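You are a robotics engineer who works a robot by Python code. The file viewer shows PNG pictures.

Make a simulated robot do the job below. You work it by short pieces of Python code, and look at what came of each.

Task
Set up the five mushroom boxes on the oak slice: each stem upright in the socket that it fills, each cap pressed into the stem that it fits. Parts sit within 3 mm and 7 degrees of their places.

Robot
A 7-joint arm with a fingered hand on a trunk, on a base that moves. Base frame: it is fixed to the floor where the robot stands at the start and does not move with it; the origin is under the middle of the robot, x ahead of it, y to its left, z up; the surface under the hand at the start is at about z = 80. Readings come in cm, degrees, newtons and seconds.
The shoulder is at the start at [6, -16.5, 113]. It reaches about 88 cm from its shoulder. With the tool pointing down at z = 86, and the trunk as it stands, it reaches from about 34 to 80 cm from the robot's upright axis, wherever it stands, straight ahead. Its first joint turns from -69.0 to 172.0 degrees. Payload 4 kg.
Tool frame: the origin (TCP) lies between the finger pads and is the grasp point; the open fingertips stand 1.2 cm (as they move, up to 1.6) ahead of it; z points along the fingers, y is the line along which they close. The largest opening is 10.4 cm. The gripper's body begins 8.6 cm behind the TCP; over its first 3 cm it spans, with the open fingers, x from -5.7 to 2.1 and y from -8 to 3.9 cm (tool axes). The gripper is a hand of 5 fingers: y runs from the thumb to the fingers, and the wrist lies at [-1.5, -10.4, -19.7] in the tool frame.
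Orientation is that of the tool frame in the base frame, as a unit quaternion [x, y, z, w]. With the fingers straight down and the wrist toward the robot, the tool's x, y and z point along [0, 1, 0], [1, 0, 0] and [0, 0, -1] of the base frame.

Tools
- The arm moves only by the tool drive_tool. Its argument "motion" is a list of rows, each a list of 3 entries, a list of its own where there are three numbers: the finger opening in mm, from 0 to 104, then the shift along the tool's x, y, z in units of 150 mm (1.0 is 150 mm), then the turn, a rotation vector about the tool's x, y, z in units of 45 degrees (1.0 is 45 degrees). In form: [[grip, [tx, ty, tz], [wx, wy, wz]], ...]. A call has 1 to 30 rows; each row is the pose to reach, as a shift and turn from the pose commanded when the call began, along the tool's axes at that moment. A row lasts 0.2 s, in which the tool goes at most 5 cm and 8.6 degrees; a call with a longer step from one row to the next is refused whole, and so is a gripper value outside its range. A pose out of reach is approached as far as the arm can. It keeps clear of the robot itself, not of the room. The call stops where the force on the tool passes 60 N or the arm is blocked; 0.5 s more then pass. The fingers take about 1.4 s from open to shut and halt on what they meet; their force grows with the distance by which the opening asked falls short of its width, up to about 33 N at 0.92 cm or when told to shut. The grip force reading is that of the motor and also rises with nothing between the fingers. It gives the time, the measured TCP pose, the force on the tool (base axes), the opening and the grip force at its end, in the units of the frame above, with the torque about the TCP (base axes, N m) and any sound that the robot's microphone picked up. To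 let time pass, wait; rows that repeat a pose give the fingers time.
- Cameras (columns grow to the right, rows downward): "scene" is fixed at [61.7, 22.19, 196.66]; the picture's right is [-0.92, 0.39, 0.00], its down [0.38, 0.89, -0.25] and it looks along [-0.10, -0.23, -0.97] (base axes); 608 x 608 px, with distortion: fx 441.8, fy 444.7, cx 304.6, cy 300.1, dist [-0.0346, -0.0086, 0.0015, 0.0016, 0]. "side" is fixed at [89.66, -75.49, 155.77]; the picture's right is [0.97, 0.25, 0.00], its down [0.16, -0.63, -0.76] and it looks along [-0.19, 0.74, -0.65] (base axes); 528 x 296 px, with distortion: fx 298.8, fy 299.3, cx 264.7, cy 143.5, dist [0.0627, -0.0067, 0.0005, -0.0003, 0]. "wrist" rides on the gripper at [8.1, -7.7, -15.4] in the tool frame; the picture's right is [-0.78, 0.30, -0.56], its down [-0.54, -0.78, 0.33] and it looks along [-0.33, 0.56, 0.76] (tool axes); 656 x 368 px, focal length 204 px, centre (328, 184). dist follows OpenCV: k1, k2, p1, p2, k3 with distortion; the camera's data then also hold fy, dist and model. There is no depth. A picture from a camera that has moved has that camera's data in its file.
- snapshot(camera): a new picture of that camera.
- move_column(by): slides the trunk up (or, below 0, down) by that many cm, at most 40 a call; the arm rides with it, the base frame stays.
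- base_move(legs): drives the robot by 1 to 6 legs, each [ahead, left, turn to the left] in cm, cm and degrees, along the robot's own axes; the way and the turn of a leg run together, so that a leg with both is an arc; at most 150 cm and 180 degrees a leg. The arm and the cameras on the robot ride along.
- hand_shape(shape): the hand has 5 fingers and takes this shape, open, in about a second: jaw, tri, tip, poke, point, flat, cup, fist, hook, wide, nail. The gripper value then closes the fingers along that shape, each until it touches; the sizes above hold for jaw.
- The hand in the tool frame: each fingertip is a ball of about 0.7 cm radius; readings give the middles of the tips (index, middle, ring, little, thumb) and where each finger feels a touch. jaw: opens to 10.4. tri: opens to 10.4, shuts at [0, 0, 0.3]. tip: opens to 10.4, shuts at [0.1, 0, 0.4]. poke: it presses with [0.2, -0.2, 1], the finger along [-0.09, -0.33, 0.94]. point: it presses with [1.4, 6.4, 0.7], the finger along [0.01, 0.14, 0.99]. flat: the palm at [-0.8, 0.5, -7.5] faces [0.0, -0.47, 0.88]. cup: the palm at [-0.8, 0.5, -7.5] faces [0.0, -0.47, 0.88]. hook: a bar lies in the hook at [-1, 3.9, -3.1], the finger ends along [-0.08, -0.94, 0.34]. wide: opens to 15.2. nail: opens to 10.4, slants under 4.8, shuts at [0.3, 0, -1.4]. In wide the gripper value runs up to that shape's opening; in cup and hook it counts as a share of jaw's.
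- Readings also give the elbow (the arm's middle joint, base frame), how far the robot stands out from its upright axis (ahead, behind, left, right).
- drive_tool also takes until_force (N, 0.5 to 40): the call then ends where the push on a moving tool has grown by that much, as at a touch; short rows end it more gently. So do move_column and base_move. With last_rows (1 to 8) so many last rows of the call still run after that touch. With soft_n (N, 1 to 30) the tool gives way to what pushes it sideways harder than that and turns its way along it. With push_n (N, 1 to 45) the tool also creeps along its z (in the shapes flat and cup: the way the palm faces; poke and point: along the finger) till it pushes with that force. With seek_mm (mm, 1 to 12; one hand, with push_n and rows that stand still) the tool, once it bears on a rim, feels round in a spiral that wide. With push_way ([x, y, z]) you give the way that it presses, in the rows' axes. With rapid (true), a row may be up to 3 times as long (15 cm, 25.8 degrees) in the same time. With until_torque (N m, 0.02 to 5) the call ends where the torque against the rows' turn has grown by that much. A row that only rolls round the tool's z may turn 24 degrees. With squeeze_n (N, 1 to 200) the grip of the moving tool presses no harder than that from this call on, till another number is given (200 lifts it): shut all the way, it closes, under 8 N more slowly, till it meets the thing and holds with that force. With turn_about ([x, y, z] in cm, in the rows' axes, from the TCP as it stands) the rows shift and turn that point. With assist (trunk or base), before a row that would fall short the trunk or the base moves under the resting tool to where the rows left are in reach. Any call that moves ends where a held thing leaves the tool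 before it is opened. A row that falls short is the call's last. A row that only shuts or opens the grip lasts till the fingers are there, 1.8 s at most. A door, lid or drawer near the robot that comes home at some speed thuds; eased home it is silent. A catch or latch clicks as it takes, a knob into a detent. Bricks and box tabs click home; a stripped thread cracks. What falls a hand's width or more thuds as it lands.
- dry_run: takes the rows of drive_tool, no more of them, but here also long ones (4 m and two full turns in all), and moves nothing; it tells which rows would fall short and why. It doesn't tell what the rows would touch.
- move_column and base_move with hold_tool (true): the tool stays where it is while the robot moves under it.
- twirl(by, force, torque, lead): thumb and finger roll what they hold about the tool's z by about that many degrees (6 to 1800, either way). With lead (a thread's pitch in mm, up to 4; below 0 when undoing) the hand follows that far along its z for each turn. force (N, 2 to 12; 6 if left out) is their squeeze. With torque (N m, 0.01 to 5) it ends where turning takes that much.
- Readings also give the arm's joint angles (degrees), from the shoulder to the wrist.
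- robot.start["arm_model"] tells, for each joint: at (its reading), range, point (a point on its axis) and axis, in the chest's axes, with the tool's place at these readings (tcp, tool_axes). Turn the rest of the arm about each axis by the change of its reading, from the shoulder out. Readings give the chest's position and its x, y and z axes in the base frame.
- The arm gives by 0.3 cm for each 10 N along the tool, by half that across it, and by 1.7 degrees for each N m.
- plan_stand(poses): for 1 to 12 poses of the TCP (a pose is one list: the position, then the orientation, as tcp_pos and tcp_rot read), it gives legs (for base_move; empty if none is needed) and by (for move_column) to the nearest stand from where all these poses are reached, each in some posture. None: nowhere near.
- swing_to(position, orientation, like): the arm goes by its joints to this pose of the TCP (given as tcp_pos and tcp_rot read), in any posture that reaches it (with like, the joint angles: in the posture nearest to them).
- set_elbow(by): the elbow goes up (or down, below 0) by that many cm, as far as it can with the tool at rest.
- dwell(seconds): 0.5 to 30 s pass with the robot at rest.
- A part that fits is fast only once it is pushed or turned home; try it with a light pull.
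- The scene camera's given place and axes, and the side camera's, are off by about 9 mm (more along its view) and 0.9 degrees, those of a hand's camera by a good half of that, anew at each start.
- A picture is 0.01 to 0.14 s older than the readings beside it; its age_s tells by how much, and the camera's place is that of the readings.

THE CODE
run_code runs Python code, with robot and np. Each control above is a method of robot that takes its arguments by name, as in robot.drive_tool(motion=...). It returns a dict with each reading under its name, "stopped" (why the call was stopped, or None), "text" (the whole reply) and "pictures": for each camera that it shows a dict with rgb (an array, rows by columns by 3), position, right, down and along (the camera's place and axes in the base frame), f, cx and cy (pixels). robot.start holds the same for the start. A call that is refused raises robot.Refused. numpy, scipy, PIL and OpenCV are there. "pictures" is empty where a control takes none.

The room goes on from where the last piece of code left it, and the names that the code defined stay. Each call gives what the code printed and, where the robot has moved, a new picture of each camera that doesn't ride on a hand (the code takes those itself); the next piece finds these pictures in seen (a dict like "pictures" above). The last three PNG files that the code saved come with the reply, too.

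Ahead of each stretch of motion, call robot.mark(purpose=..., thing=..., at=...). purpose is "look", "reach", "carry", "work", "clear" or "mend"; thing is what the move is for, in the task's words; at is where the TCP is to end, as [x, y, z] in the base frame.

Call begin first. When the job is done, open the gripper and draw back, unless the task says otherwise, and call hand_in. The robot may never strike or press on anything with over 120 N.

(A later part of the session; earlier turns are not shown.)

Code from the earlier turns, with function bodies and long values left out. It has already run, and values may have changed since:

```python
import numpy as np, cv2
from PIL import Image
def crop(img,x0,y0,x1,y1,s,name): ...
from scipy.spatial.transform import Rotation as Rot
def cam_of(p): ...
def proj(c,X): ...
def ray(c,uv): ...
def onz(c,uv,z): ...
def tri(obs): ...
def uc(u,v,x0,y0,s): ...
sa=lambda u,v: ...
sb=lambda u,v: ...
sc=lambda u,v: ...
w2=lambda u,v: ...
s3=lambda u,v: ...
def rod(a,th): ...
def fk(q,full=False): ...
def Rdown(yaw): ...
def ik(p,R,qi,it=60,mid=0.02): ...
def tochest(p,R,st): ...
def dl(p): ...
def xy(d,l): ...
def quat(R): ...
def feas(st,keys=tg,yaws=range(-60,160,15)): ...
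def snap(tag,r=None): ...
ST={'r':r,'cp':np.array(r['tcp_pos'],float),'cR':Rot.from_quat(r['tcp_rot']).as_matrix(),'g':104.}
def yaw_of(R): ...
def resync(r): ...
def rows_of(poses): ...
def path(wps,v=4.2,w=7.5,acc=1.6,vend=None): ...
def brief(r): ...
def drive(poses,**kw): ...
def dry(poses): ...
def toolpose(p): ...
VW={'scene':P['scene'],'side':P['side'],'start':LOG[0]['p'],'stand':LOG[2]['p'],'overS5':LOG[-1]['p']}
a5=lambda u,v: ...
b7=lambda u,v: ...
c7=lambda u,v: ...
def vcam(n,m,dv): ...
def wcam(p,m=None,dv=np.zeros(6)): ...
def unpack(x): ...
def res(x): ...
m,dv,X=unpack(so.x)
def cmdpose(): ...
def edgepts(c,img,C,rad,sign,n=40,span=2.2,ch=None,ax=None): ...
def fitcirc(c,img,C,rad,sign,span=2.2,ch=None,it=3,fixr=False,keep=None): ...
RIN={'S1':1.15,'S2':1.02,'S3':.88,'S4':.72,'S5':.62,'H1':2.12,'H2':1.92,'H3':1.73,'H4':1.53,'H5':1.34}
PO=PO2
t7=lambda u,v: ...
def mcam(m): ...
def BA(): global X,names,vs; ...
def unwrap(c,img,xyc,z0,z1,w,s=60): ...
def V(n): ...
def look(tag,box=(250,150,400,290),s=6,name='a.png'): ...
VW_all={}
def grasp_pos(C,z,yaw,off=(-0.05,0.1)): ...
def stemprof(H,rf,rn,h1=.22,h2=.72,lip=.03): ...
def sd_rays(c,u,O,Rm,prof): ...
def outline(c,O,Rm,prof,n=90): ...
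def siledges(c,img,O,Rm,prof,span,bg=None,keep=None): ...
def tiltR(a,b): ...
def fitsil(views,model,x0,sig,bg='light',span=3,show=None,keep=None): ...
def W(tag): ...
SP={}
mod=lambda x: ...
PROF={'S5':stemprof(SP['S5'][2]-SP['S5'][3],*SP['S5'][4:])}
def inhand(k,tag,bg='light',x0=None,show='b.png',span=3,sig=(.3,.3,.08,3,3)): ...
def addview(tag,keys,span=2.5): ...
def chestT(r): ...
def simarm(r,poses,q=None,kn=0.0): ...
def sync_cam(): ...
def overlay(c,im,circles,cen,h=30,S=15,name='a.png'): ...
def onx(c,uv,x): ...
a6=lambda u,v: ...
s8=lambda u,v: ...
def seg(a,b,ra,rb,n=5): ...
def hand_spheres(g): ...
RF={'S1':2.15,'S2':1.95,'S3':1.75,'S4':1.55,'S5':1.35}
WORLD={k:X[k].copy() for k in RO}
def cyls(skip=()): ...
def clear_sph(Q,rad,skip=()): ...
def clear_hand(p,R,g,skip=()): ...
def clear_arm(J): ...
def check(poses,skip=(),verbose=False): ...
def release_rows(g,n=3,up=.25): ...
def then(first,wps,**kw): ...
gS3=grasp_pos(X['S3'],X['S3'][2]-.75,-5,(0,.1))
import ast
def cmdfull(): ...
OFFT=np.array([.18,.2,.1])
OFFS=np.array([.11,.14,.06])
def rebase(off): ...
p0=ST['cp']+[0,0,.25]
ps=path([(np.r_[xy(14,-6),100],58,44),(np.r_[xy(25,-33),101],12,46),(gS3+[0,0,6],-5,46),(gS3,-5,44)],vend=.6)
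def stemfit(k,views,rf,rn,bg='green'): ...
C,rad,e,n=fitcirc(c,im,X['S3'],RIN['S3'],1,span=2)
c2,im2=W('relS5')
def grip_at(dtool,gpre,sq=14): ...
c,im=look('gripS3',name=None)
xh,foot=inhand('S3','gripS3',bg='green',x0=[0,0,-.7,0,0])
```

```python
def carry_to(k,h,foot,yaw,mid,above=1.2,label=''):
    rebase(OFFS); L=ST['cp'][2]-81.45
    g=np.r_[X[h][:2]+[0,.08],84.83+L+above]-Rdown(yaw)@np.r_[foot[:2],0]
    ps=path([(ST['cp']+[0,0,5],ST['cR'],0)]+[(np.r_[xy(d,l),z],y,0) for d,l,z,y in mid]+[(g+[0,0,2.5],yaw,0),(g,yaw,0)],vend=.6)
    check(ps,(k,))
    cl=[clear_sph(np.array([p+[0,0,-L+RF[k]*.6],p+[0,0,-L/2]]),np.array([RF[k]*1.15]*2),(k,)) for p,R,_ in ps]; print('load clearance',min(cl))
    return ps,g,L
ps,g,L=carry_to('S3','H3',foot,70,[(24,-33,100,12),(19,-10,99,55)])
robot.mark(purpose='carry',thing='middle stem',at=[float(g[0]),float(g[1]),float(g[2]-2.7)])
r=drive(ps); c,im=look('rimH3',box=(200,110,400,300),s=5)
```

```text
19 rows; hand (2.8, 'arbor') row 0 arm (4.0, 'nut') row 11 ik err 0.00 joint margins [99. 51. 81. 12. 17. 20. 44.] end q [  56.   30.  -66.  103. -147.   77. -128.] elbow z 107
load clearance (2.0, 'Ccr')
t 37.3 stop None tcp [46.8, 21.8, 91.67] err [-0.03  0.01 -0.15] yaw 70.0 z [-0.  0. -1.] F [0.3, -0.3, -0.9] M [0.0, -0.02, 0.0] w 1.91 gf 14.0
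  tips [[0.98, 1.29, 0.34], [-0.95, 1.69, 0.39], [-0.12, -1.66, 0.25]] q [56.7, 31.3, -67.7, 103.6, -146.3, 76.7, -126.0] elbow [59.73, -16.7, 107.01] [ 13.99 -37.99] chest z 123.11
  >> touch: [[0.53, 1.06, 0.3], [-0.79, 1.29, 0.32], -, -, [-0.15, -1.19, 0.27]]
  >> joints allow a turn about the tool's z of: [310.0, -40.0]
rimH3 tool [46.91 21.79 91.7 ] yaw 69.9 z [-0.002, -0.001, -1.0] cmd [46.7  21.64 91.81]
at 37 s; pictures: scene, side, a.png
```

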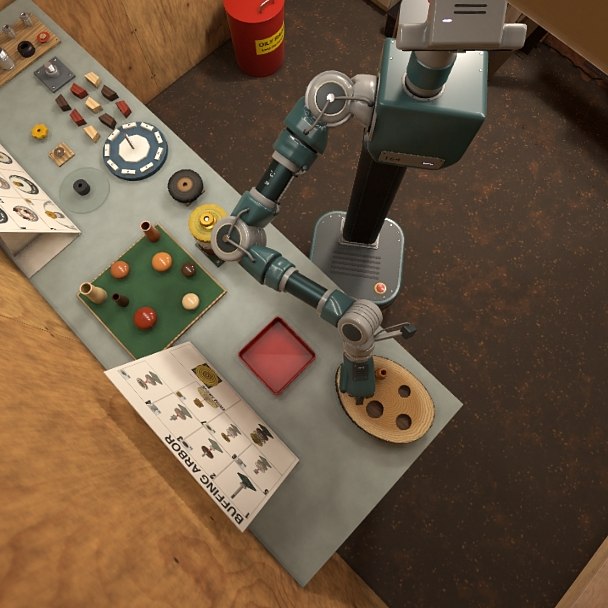

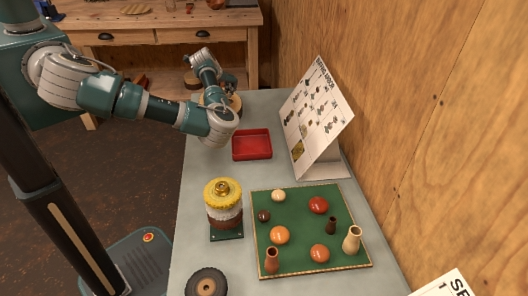

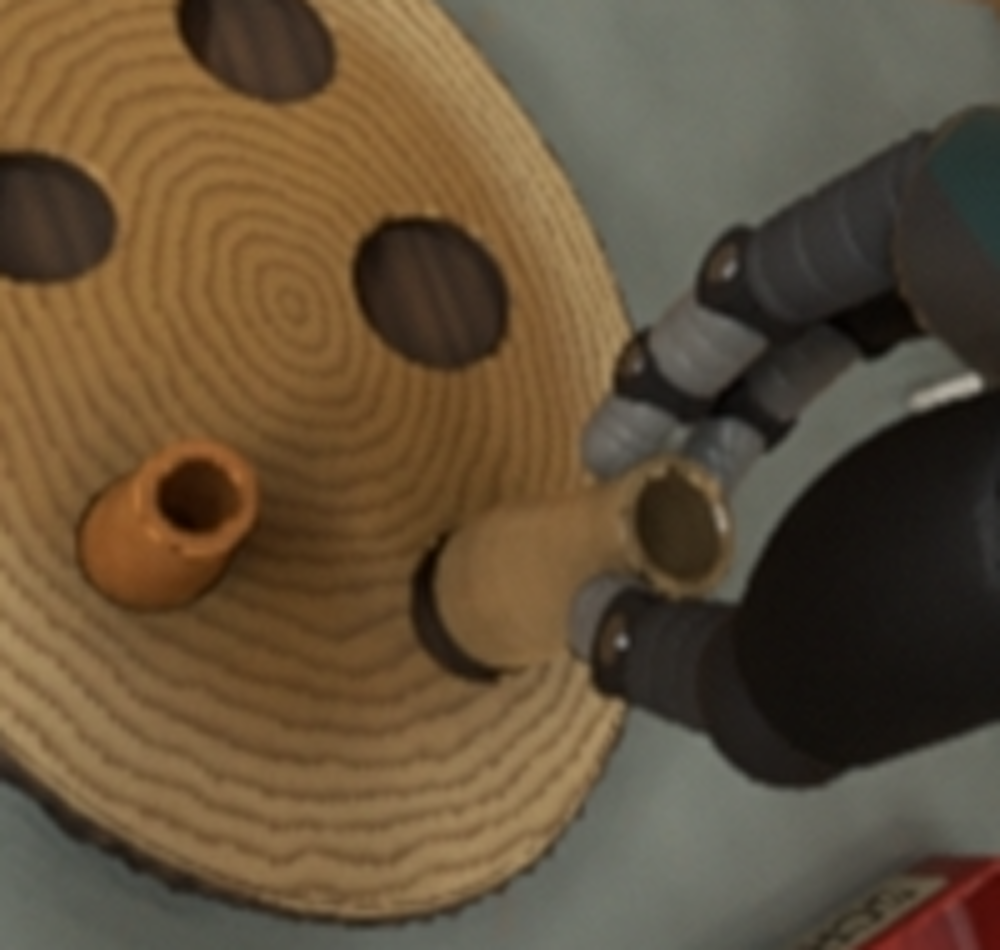

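```python
addview('rimH3',['H1','H2','H4']); addview('relS5',['H2','H4'])
X['M5']=np.array([39.97,22.1,88.25]); RIN['M5']=.63
for tag in ['rimH3','relS5']: addview(tag,['M5'])
PO.append(('atS3','S3',proj(W('atS3')[0],[72.21,-18.11,88.0])[0])); VW['atS3']=VW_all['atS3']
BA(); print(X['M5'])
def socket_and_foot(k,h,tag,xh):
    c,im=W(tag); t,R=toolpose(VW_all[tag]); c=wcam(VW_all[tag])
    u0=proj(c,X[h])[0]; dd=proj(c,X[h]-[0,0,1])[0]-u0; dd/=np.linalg.norm(dd)
    C,rad,e,n=fitcirc(c,im,X[h],RIN[h]-.02,1,span=2,fixr=True,keep=lambda u:((u-u0)@dd)>2); print(h,C,'d',C-X[h],'e %.3f'%e,n)
    x,f=inhand(k,tag,bg=None,x0=xh,span=1.8,sig=(.15,.15,.03,2,2)); F=t+R@f; print('foot',F,'foot-socket',F-C)
    return C,x,f
C,xh2,f2=socket_and_foot('S3','H3','rimH3',xh)
```

```text
H1 [45.15 29.15 84.9 ] d [0.1  0.04 0.  ] r 2.11 e 0.025 n 40
H2 [39.91 34.81 84.77] d [0.13 0.08 0.  ] r 1.92 e 0.016 n 40
H4 [36.43 28.18 84.83] d [0.11 0.03 0.  ] r 1.53 e 0.009 n 38
H2 [39.72 34.85 84.77] d [-0.07  0.12  0.  ] r 1.91 e 0.018 n 40
H4 [36.27 28.26 84.83] d [-0.06  0.11  0.  ] r 1.51 e 0.014 n 40
M5 [40.04 22.01 88.25] d [ 0.07 -0.09  0.  ] r 0.67 e 0.017 n 40
M5 [39.97 22.1  88.25] d [0. 0. 0.] r 0.64 e 0.012 n 40
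cost 15.8 m [-0.45 -0.3   0.37 -0.05 -0.14 -0.16] sd [0.1  0.12 0.17 0.15 0.15 0.17]
  scene [ 0.53  0.28  1.15  0.49  0.37 -0.4 ]
  side [-0.19 -0.31  0.84  0.07 -0.23  0.29]
  start [ 0.01  0.01 -0.    0.02 -0.   -0.01]
  stand [ 0.01  0.06 -0.02  0.01 -0.02  0.03]
  overS5 [-0.01 -0.08  0.01 -0.01 -0.01 -0.  ]
  overH5 [ 0.01  0.01  0.03  0.01 -0.    0.01]
  atS5 [-0.05 -0.01 -0.02  0.   -0.   -0.  ]
  rimH3 [-0.09  0.02 -0.03 -0.02  0.01  0.01]
  relS5 [ 0.06 -0.07  0.01  0.   -0.01 -0.02]
  atS3 [ 0.04  0.05 -0.01 -0.    0.   -0.  ]
{'H1': [45.05, 29.16, 84.88], 'H2': [39.81, 34.8, 84.77], 'H3': [46.97, 21.6, 84.8], 'H4': [36.33, 28.2, 84.82], 'H5': [39.88, 21.98, 84.82], 'S1': [100.64, -27.08, 90.01], 'S2': [81.38, -37.77, 89.05], 'S3': [72.25, -18.05, 88.0], 'S4': [94.98, -22.98, 87.26], 'S5': [83.23, -11.36, 86.43]}
[] tips [-0.14  0.58  0.19 -0.42  0.03  0.16]
[39.89 21.95 88.53]
H3 [47.09 21.58 84.8 ] d [ 0.12 -0.03  0.  ] e 0.011 17
in hand: mouth [-0.08 -0.3  -0.72] tilt [-2.17 -0.79] foot [-0.16 -0.06  5.52] n [55] res 0.20
foot [47.03 21.67 86.17] foot-socket [-0.07  0.09  1.38]
at 37 s; pictures: b.png
```

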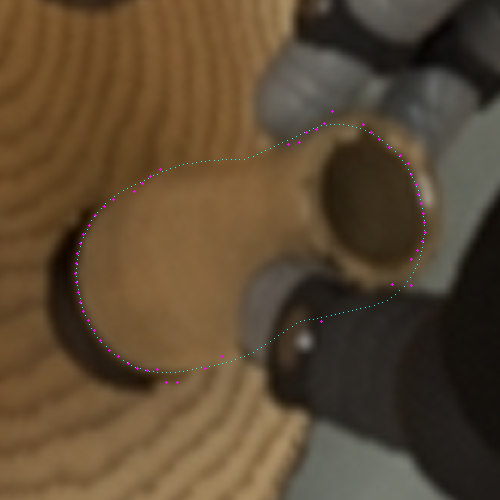

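```python
def lower(dxy,zend,yaw,F=6,step=.3):
    ST['cp']=ST['at'].copy(); z0=ST['cp'][2]; b=ST['cp'][:2]+np.array(dxy)
    return drive([(np.r_[b,z],ST['cR'],0) for z in np.arange(z0-step*.6,zend,-step)],until_force=F)
r=lower([.04,-.09],88.2,70); c,im=look('inH3',box=(220,130,400,290),s=5)
```

```text
t 40.2 stop stopped in row 12: the force on the tool changed by as much as was asked; the commanded pose now lies on the row's line, as far along as the tool got tcp [46.84, 21.52, 89.2] err [-0.11 -0.18  0.98] yaw 70.0 z [-0.  0. -1.] F [0.5, 1.2, 0.2] M [0.03, 0.02, 0.0] w 1.78 gf 13.7
  tips [[0.8, 1.23, 0.33], [-0.8, 1.74, 0.33], [0.08, -1.65, 0.32]] q [54.9, 31.3, -69.2, 102.2, -148.5, 73.9, -125.4] elbow [59.61, -17.15, 106.2] [ 13.71 -38.36] chest z 123.1
  >> touch: [[0.62, 1.09, 0.35], [-0.6, 1.35, 0.32], -, -, [0.04, -1.18, 0.3]]
  >> joints allow a turn about the tool's z of: [310.0, -40.0]
  >> stopped in row 12: the force on the tool changed by as much as was asked; the commanded pose now lies on the row's line, as far along as the tool got
inH3 tool [46.73 21.72 89.28] yaw 70.0 z [-0.002, 0.002, -1.0] cmd [46.75 21.56 89.1 ]
at 40 s; pictures: scene, side, a.png
```

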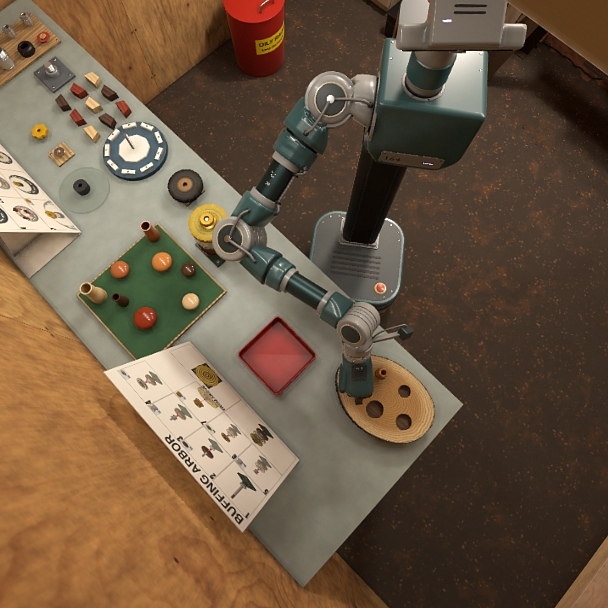

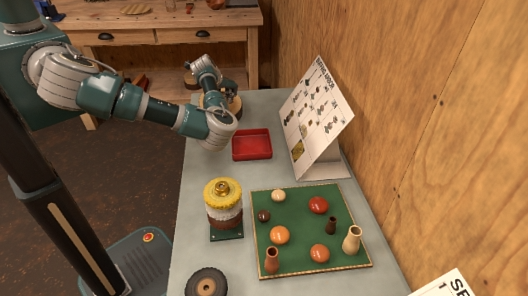

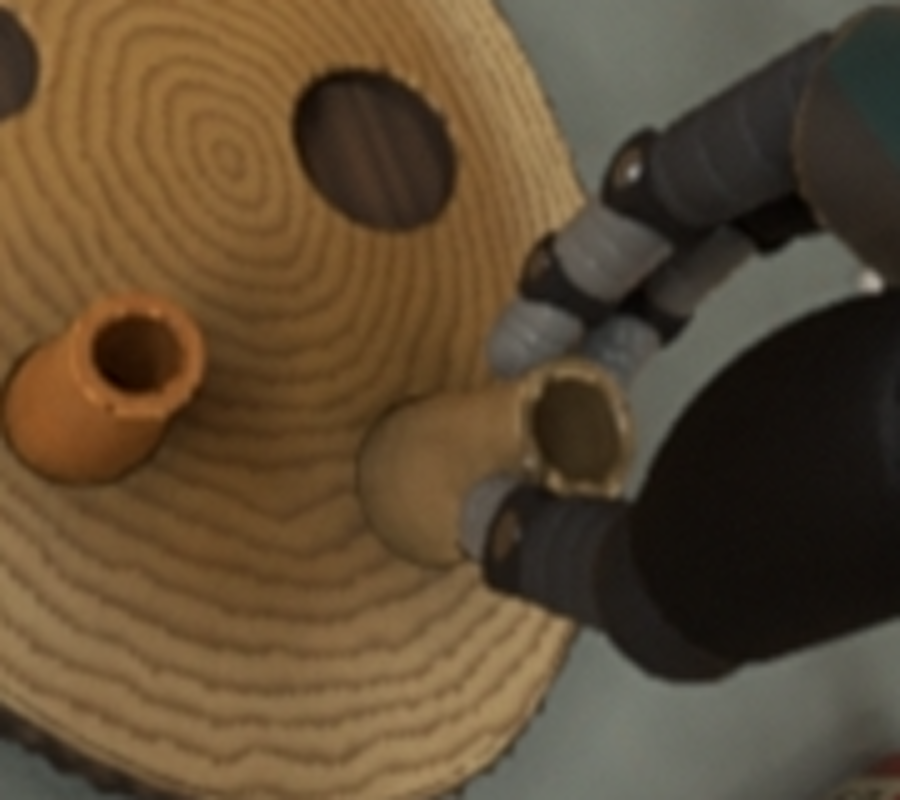

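```python
def release(k,g,up=6,tag=None,thing=''):
    rebase(OFFS); p0=ST['cp']+[0,0,.1]
    robot.mark(purpose='clear',thing=thing,at=[float(a) for a in p0+[0,0,up]])
    r=drive(then([(p0,ST['cR'],g)]*3,[(p0+[0,0,up],ST['cR'],g+2)],acc=2))
    return look(tag,box=(170,100,400,300),s=4,name='b.png')
WORLD['S3']=np.r_[X['H3'][:2],89.95]
c,im=release('S3',42,5.5,'relS3','middle stem')
rebase(np.array([.1,.1,.1]))
gS=grasp_pos(X['S2'],X['S2'][2]-.75,-15,(0,.05))
ps=path([(np.r_[xy(21,-10),101],58,46),(np.r_[xy(29,-44),102],10,48),(gS+[0,0,6],-15,49),(gS,-15,47)],vend=.6)
check(ps,('S2',)); dry(ps)
```

```text
t 43.1 stop None tcp [46.76, 21.52, 94.85] err [-0.1  -0.17  0.1 ] yaw 70.0 z [-0.  0. -1.] F [0.7, -1.5, 0.2] M [0.02, -0.04, 0.0] w 4.35 gf 0.1
  tips [[0.88, 2.88, 0.38], [-0.83, 2.8, 0.43], [0.01, -2.93, 0.25]] q [59.9, 31.8, -67.0, 105.6, -143.1, 79.8, -125.8] elbow [60.43, -15.89, 109.04] [ 14.94 -37.5 ] chest z 123.11
  >> joints allow a turn about the tool's z of: [310.0, -40.0]
relS3 tool [46.87 21.67 94.76] yaw 69.9 z [-0.002, 0.0, -1.0] cmd [46.8  21.53 94.68]
24 rows; hand (4.5, 'S3') row 0 arm (6.1, 'nut') row 2 ik err 0.00 joint margins [109.  26.  54.  18.  22.  29.  46.] end q [  47.  112.  -93.  109. -142.   44.  -71.] elbow z 131
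24 rows; every row is in reach
fingertips at the last pose, as now bent (base frame): [[84.2, -37.7, 87.8], [83.8, -39.4, 87.8], [79.8, -40.1, 93.7], [79.5, -41.1, 94.4], [78.4, -37.1, 87.9]]
at 43 s; pictures: scene, side, b.png
```

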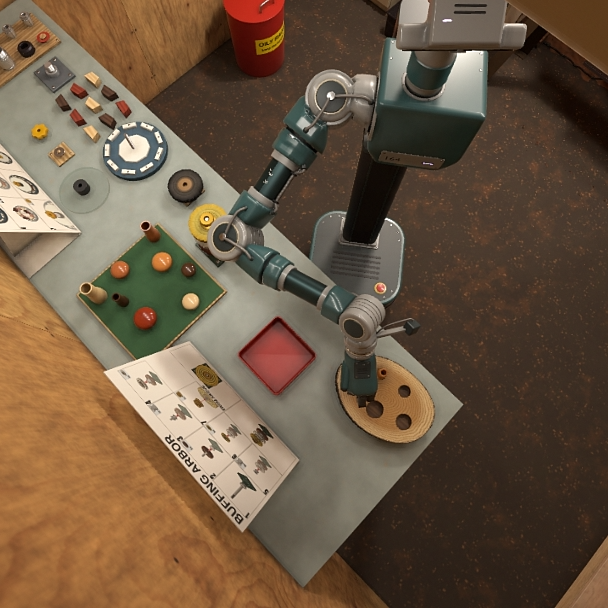

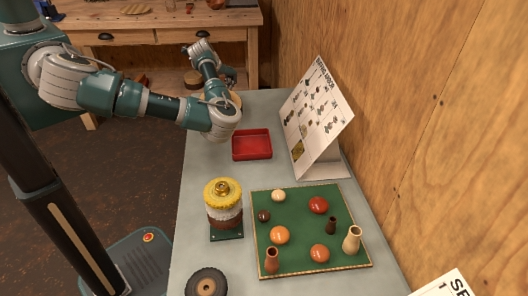

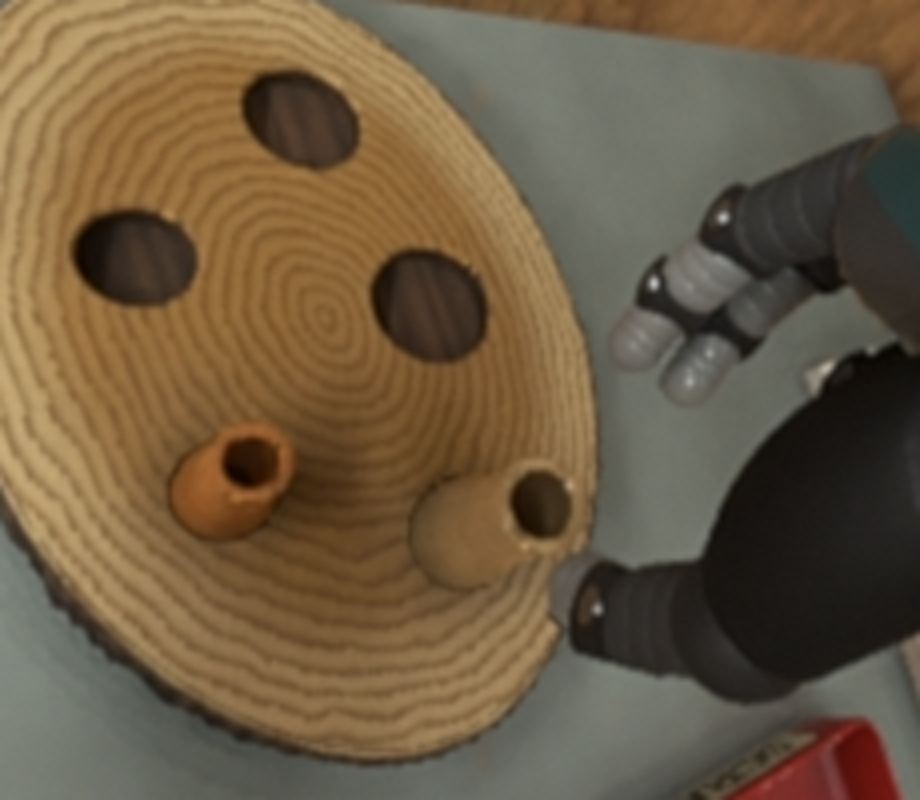

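```python
robot.mark(purpose='reach',thing='second largest stem',at=[float(a) for a in gS])
r=drive(ps); c,im=look('atS2')
stemfit('S2',[W('atS2')],1.91,1.46); d=ST['aR'].T@(SP['S2'][:3]-ST['at']); print('in tool',d)
C,rad,e,n=fitcirc(c,im,X['S2'],RIN['S2'],1,span=2); print(C,rad,e,n,'in tool',ST['aR'].T@(C-ST['at']))
```

```text
t 49.0 stop None tcp [81.07, -37.83, 88.2] err [-0.26 -0.07 -0.1 ] yaw -15.1 z [ 0. -0. -1.] F [0.4, -0.5, -0.7] M [-0.02, 0.02, 0.0] w 4.75 gf 0.0
  tips [[0.87, 3.09, 0.41], [-0.77, 3.08, 0.39], [0.04, -3.16, 0.22]] q [47.1, 113.0, -92.4, 111.0, -142.6, 45.3, -70.2] elbow [55.6, -54.01, 130.81] [ -3.9  -70.99] chest z 123.09
  >> joints allow a turn about the tool's z of: [360.0, -170.0]
atS2 tool [ 81.14 -37.84  88.2 ] yaw -15.1 z [0.0, -0.006, -1.0] cmd [ 81.15 -37.88  88.17]
S2 [ 81.2  -37.86  89.05  81.9    1.88   1.45   0.21   0.65   0.02] med res 0.10
in tool [-0.01  0.06 -0.85]
[ 81.24 -37.94  89.05] 1.0868485427944712 0.014660835096189428 32 in tool [-0.08  0.12 -0.85]
at 49 s; pictures: scene, side, a.png, b.png
```

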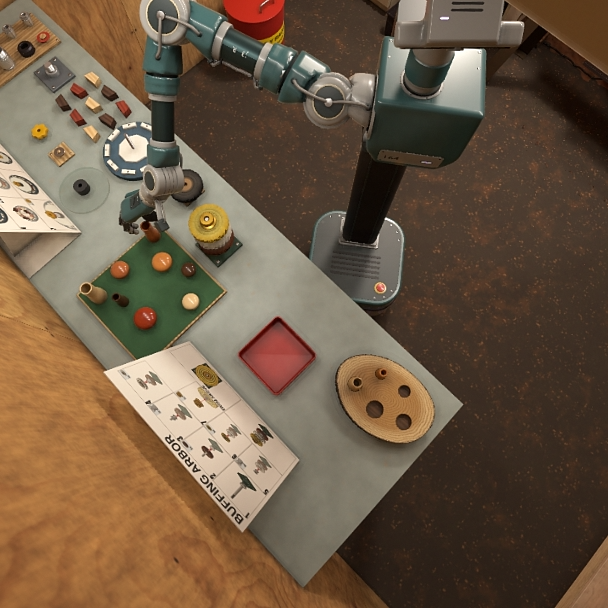

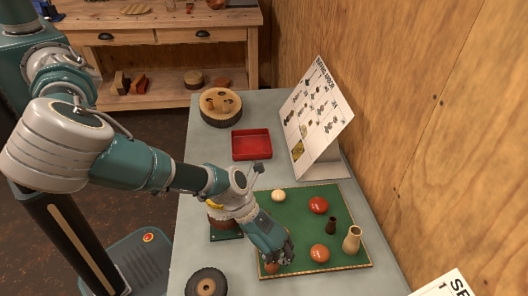

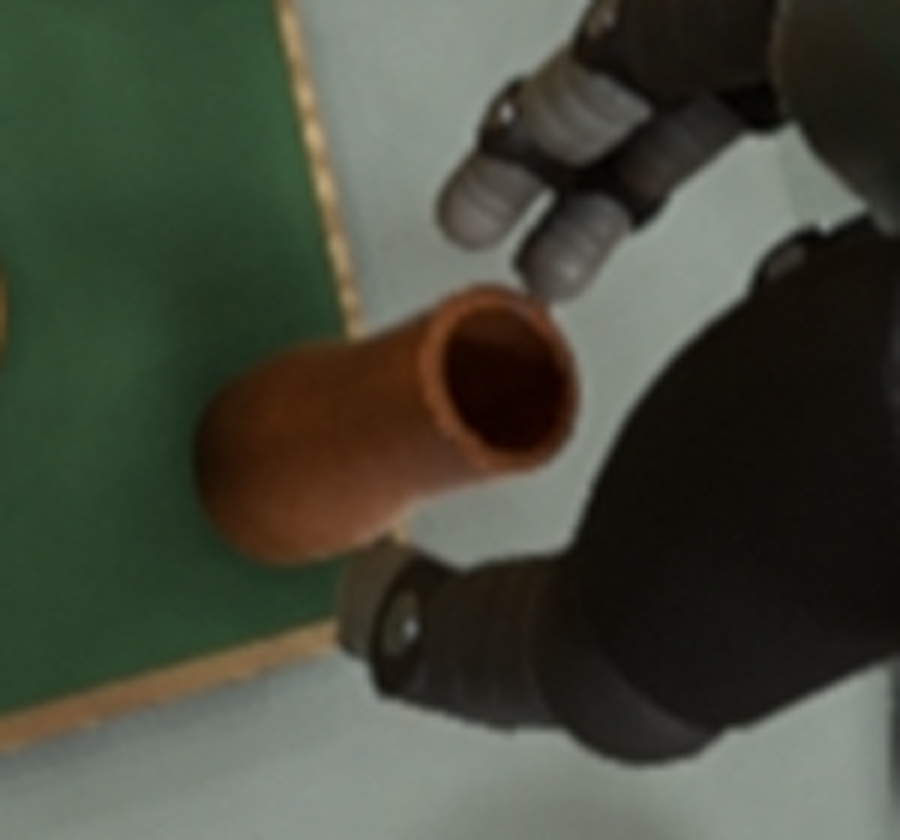

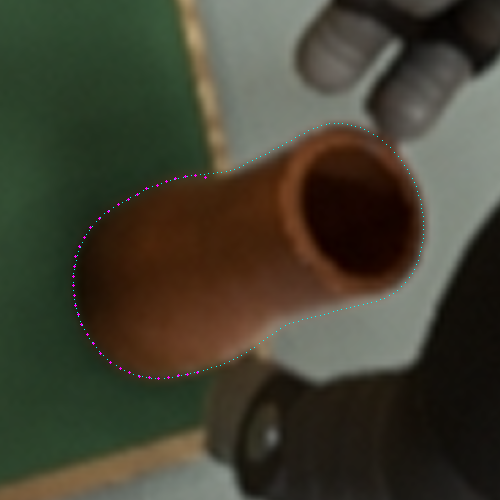

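```python
r=grip_at([0,0,0],40)
c,im=look('gripS2',name=None); xh,foot=inhand('S2','gripS2',bg='light',x0=[0,0,-.85,0,0])
ps,g,L=carry_to('S2','H2',foot,72,[(29,-44,102,10),(20,0,101,60)]); dry(ps)
```

```text
t 50.6 stop None tcp [81.08, -37.84, 88.23] err [-0.06  0.    0.03] yaw -15.1 z [ 0. -0. -1.] F [0.8, -0.1, 0.3] M [0.02, -0.01, 0.02] w 2.4 gf 12.3
  tips [[0.91, 1.78, 0.4], [-0.9, 1.82, 0.37], [0.17, -1.85, 0.22]] q [47.1, 113.1, -92.3, 111.0, -142.5, 45.3, -70.3] elbow [55.6, -54.01, 130.81] [ -3.9  -70.99] chest z 123.09
  >> mean force: [-0.13, -0.03, 0.12]
  >> touch: [[0.75, 1.28, 0.28], [-0.71, 1.41, 0.46], -, -, [-0.02, -1.3, 0.3]]
  >> joints allow a turn about the tool's z of: [360.0, -170.0]
gripS2 tool [ 81.15 -37.86  88.24] yaw -15.1 z [0.0, -0.006, -1.0] cmd [ 81.16 -37.88  88.19]
in hand: mouth [-0.   -0.05 -0.81] tilt [1.19 0.19] foot [ 0.02 -0.2   6.33] n [65] res 0.14
28 rows; hand (6.5, 'arbor') row 0 arm (5.2, 'nut') row 16 ik err 0.00 joint margins [103.  27.  56.  19.  17.  23.  39.] end q [  64.    6.  -68.   71. -147.   72. -133.] elbow z 109
load clearance (3.2, 'S3')
28 rows; every row is in reach
fingertips at the last pose, as now bent (base frame): [[39.5, 36.9, 92.4], [41.2, 36.4, 92.4], [41.9, 33.5, 98.5], [43.0, 33.1, 99.2], [39.1, 33.2, 92.5]]
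at 51 s; pictures: scene, side, b.png
```

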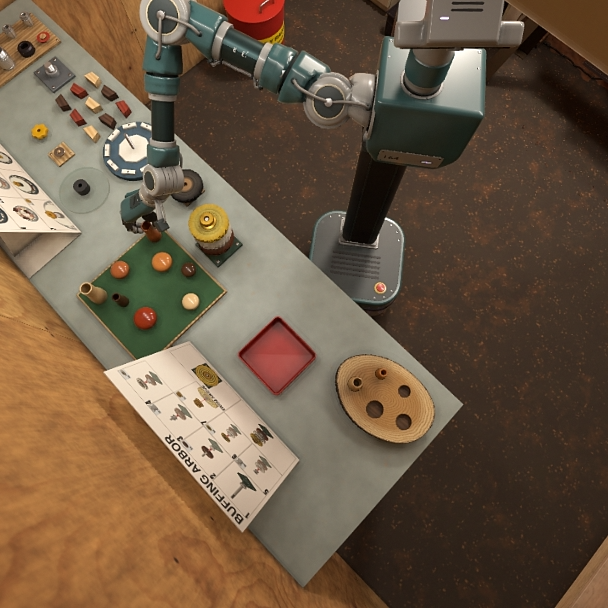

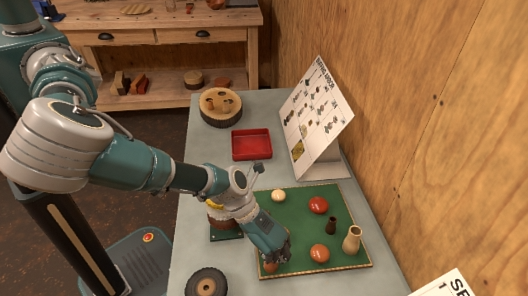

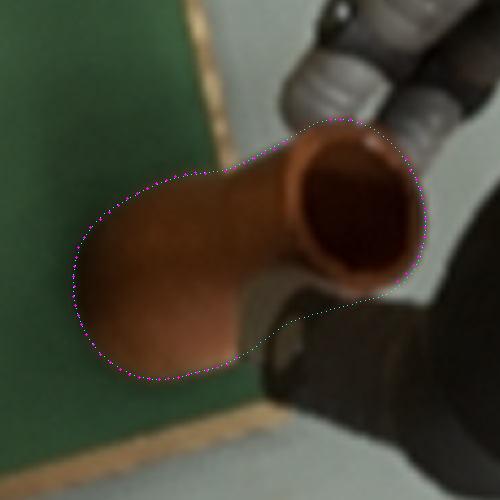

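```python
robot.mark(purpose='carry',thing='second largest stem',at=[float(g[0]),float(g[1]),float(g[2]-2.7)])
r=drive(ps); c,im=look('rimH2',box=(200,130,400,368),s=4)
C,xh2,f2=socket_and_foot('S2','H2','rimH2',xh)
for k in ['H4']: print(k,fitcirc(c,im,X[k],RIN[k],1)[0]-X[k])
```

```text
t 57.5 stop None tcp [39.87, 35.03, 92.91] err [-0.02 -0.04  0.08] yaw 72.2 z [-0.  0. -1.] F [0.7, -0.7, 0.4] M [0.01, 0.0, 0.03] w 2.2 gf 13.3
  tips [[0.87, 1.67, 0.46], [-0.85, 1.87, 0.36], [0.04, -1.74, 0.33]] q [67.5, 8.1, -73.9, 73.6, -143.0, 70.2, -128.8] elbow [51.84, -4.44, 110.41] [ 11.3  -23.66] chest z 123.26
  >> touch: [[0.69, 1.33, 0.4], [-0.71, 1.41, 0.44], -, -, [0.02, -1.35, 0.3]]
  >> joints allow a turn about the tool's z of: [70.0, -30.0]
rimH2 tool [39.96 35.17 92.98] yaw 72.2 z [-0.004, 0.001, -1.0] cmd [39.81 34.89 92.82]
H2 [40.01 34.82 84.77] d [0.2  0.02 0.  ] e 0.020 17
in hand: mouth [-0.46  0.5  -0.16] tilt [5.61 3.21] foot [-0.06 -0.2   6.94] n [80] res 0.24
foot [39.93 34.98 86.04] foot-socket [-0.08  0.15  1.27]
H4 [0.18 0.03 0.  ]
at 57 s; pictures: scene, side, a.png, b.png
```

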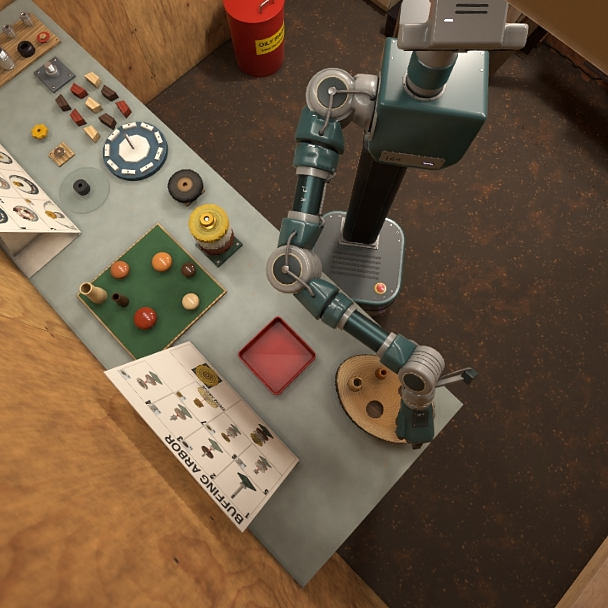

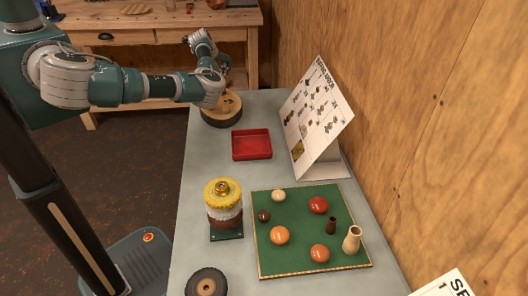

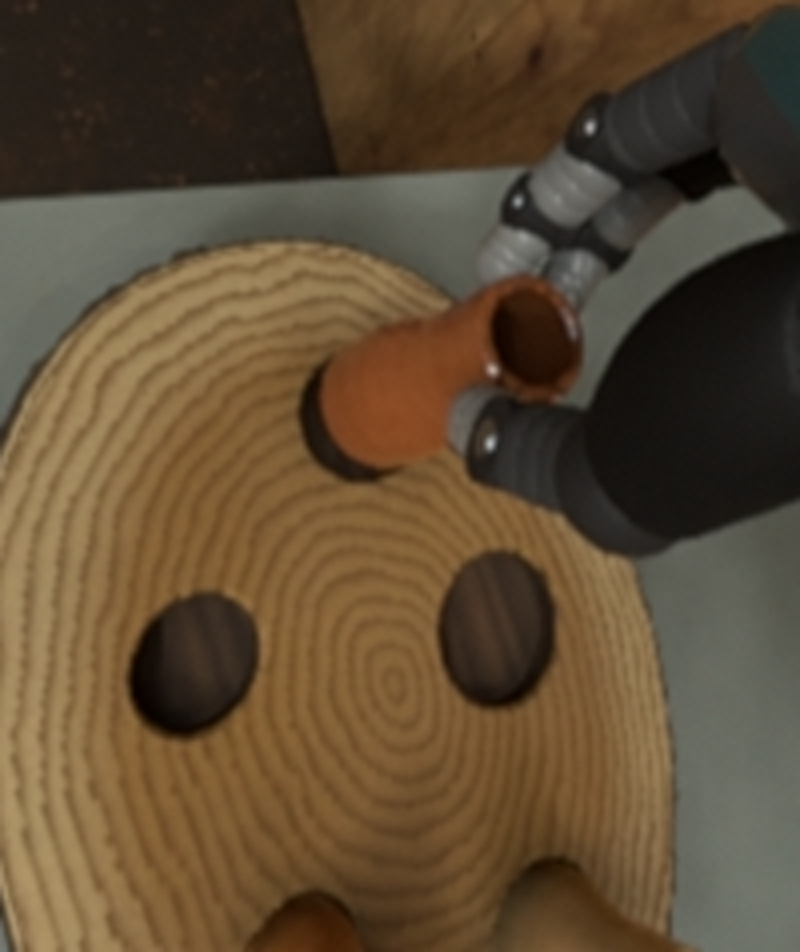

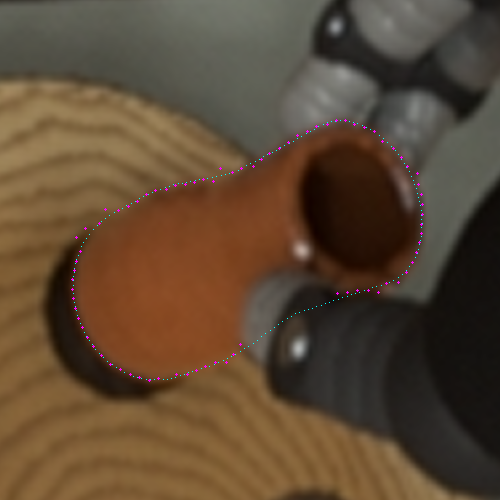

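```python
def inhand(k,tag,bg='light',x0=None,show='b.png',span=3,sig=(.3,.3,.08,3,3)):
    p=VW_all[tag]; t,R=toolpose(p); c=wcam(p); F=np.diag([1,-1,-1.]); z=x0[2]
    mod=lambda x:(t+R@np.r_[x[:2],z],R@tiltR(x[3],x[4])@F,(PROF[k][0],PROF[k][1]+x[2]))
    x,so,n=fitsil([(c,p['rgb'])],mod,[x0[0],x0[1],0,x0[3],x0[4]],[sig[0],sig[1],.03,sig[3],sig[4]],bg=bg,show=show,span=span)
    b=x[2]; x=x.copy(); x[2]=z
    foot=x[:3]+tiltR(x[3],x[4])@np.array([0,0,-PROF[k][0][0]])
    print('in hand: mouth',x[:3],'tilt',x[3:],'bias %.2f'%b,'foot',foot,'n',n,'res %.2f'%(np.median(np.abs(so.fun))*.4)); return x,foot
C,xh2,f2=socket_and_foot('S2','H2','rimH2',xh)
a=VW_all['gripS2']['rgb'][180:260,270:360]; b=VW_all['rimH2']['rgb'][180:260,270:360]
crop(np.hstack([a,b,(a//2+b//2)]),0,0,270,80,6,'a.png')
```

```text
H2 [40.01 34.82 84.77] d [0.2  0.02 0.  ] e 0.020 17
in hand: mouth [-0.08  0.11 -0.81] tilt [4.12 1.84] bias -0.07 foot [ 0.15 -0.41  6.31] n [79] res 0.23
foot [39.66 34.84 86.67] foot-socket [-0.34  0.01  1.9 ]
at 57 s; pictures: b.png, a.png
```

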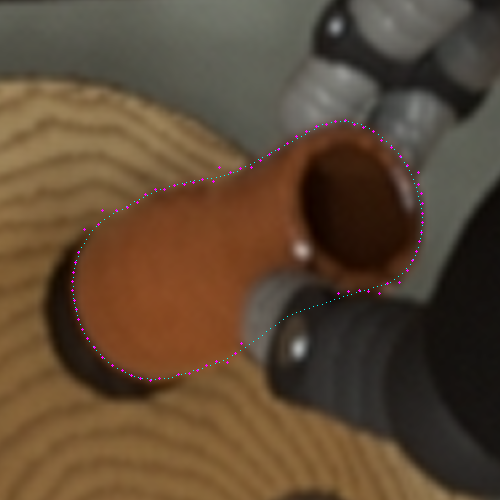

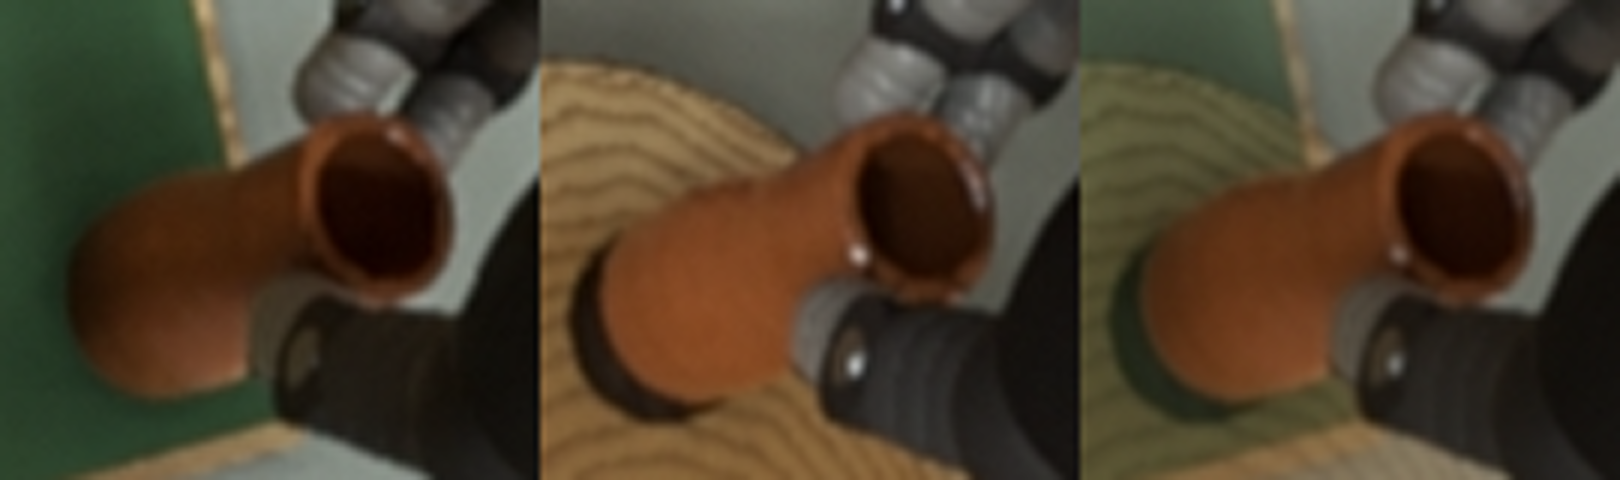

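```python
def insert(C,mouth,foot,L,F=6,frac=1.0):
    ax=np.array(foot)-np.array(mouth); ax/=np.linalg.norm(ax); w=ST['aR']@ax
    rv=np.cross(w,[0,0,-1.])*frac; Rr=Rot.from_rotvec(rv).as_matrix()
    ST['cp']=ST['at'].copy(); ft=np.array(mouth)+ax*(L-mouth[2]); f0=ST['at']+ST['aR']@ft; ps=[]
    zs=list(np.linspace(f0[2],85.25,4)[1:])+list(np.arange(84.95,82.3,-.3))
    for i,z in enumerate(zs):
        u=min(1,(i+1)/2); Ru=Rot.from_rotvec(rv*u).as_matrix()
        ps.append((np.r_[f0[:2]+(C[:2]-f0[:2])*u,z]-Ru@ST['aR']@ft,Ru@ST['cR'],0))
    print('lean',np.degrees(rv),'foot shift',C[:2]-f0[:2])
    return drive(ps,until_force=F)
r=insert(C,[-.05,.05,-.81],[.12,-.36,6.31],L); c,im=look('inH2',box=(220,130,400,290),s=5)
```

```text
lean [ 2.63 -2.56  0.  ] foot shift [ 0.33 -0.03]
t 59.6 stop stopped in row 8: the force on the tool changed by as much as was asked; the commanded pose now lies on the row's line, as far along as the tool got tcp [39.72, 34.64, 91.11] err [-0.26 -0.19  1.77] yaw 72.1 z [ 0.04  0.04 -1.  ] F [-0.3, -0.4, 0.0] M [-0.01, 0.04, 0.02] w 2.26 gf 14.0
  tips [[0.87, 1.67, 0.46], [-0.85, 1.87, 0.36], [0.09, -1.97, 0.22]] q [68.2, 9.5, -79.9, 76.2, -146.4, 67.6, -123.1] elbow [52.34, -4.65, 110.77] [ 11.69 -24.04] chest z 123.11
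  >> touch: [[0.69, 1.24, 0.39], [-0.75, 1.42, 0.47], -, -, [0.03, -1.4, 0.29]]
  >> joints allow a turn about the tool's z of: [80.0, -30.0]
  >> stopped in row 8: the force on the tool changed by as much as was asked; the commanded pose now lies on the row's line, as far along as the tool got
inH2 tool [39.85 34.68 91.25] yaw 72.2 z [0.046, 0.044, -0.998] cmd [39.81 34.56 91.12]
at 60 s; pictures: scene, side, a.png
```

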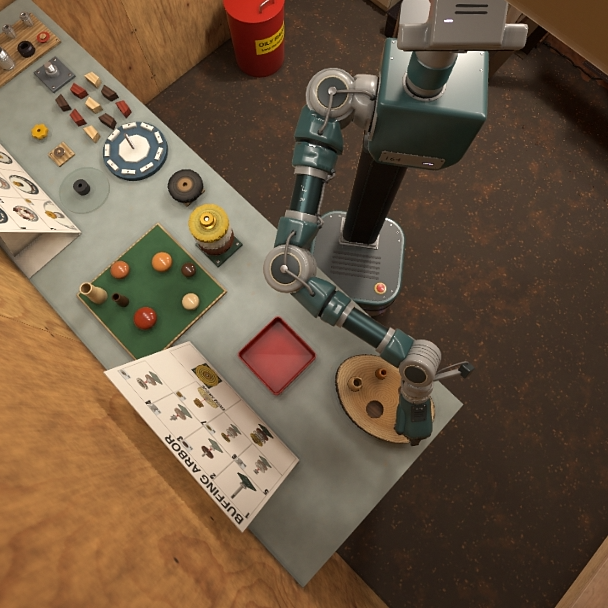

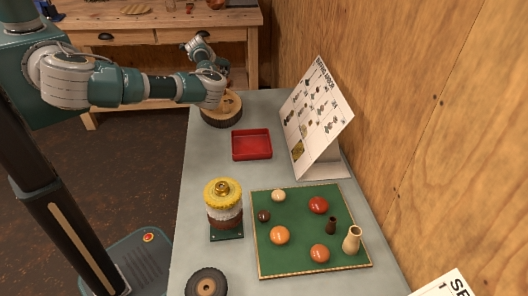

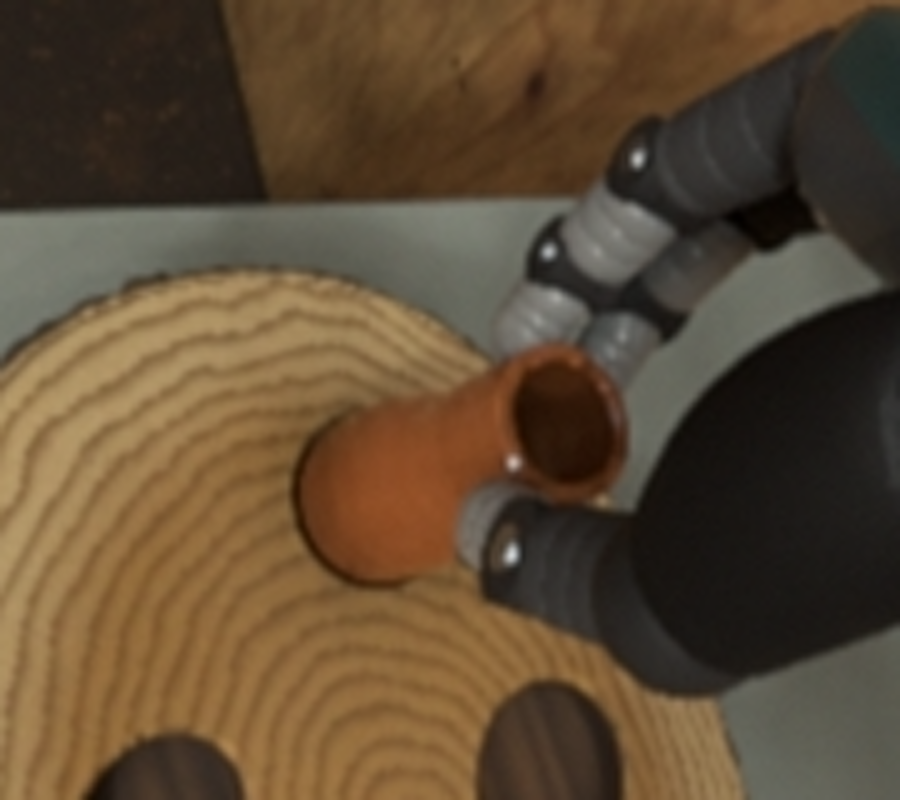

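```python
_=overlay(c,im,[],X['H2']+[0,0,1],h=28,S=15,name='b.png')
def nudge_down(dxy,zend,F=6):
    ST['cp']=ST['at'].copy(); z0=ST['cp'][2]; b=ST['cp'][:2]+np.array(dxy)
    return drive([(np.r_[b,z0],ST['cR'],0)]+[(np.r_[b,z],ST['cR'],0) for z in np.arange(z0-.2,zend,-.25)],until_force=F)
r=nudge_down([-.18,-.08],89.3); c,im=look('inH2b',box=(220,130,400,290),s=5)
```

```text
t 61.8 stop stopped in row 8: the force on the tool changed by as much as was asked; the commanded pose now lies on the row's line, as far along as the tool got tcp [39.65, 34.45, 90.19] err [-0.02 -0.15  0.64] yaw 72.1 z [ 0.05  0.04 -1.  ] F [0.5, 0.9, 0.0] M [-0.03, 0.0, -0.03] w 2.26 gf 14.0
  tips [[0.87, 1.67, 0.46], [-0.85, 1.87, 0.36], [-0.05, -1.94, 0.28]] q [67.6, 9.4, -80.6, 75.7, -147.0, 66.6, -122.6] elbow [52.56, -4.88, 110.32] [ 11.8  -24.33] chest z 123.11
  >> touch: [[0.62, 1.3, 0.41], [-0.72, 1.44, 0.42], -, -, [-0.07, -1.19, 0.31]]
  >> joints allow a turn about the tool's z of: [80.0, -30.0]
  >> stopped in row 8: the force on the tool changed by as much as was asked; the commanded pose now lies on the row's line, as far along as the tool got
inH2b tool [39.78 34.62 90.25] yaw 72.2 z [0.046, 0.046, -0.998] cmd [39.66 34.51 90.13]
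at 62 s; pictures: scene, side, b.png, a.png
```

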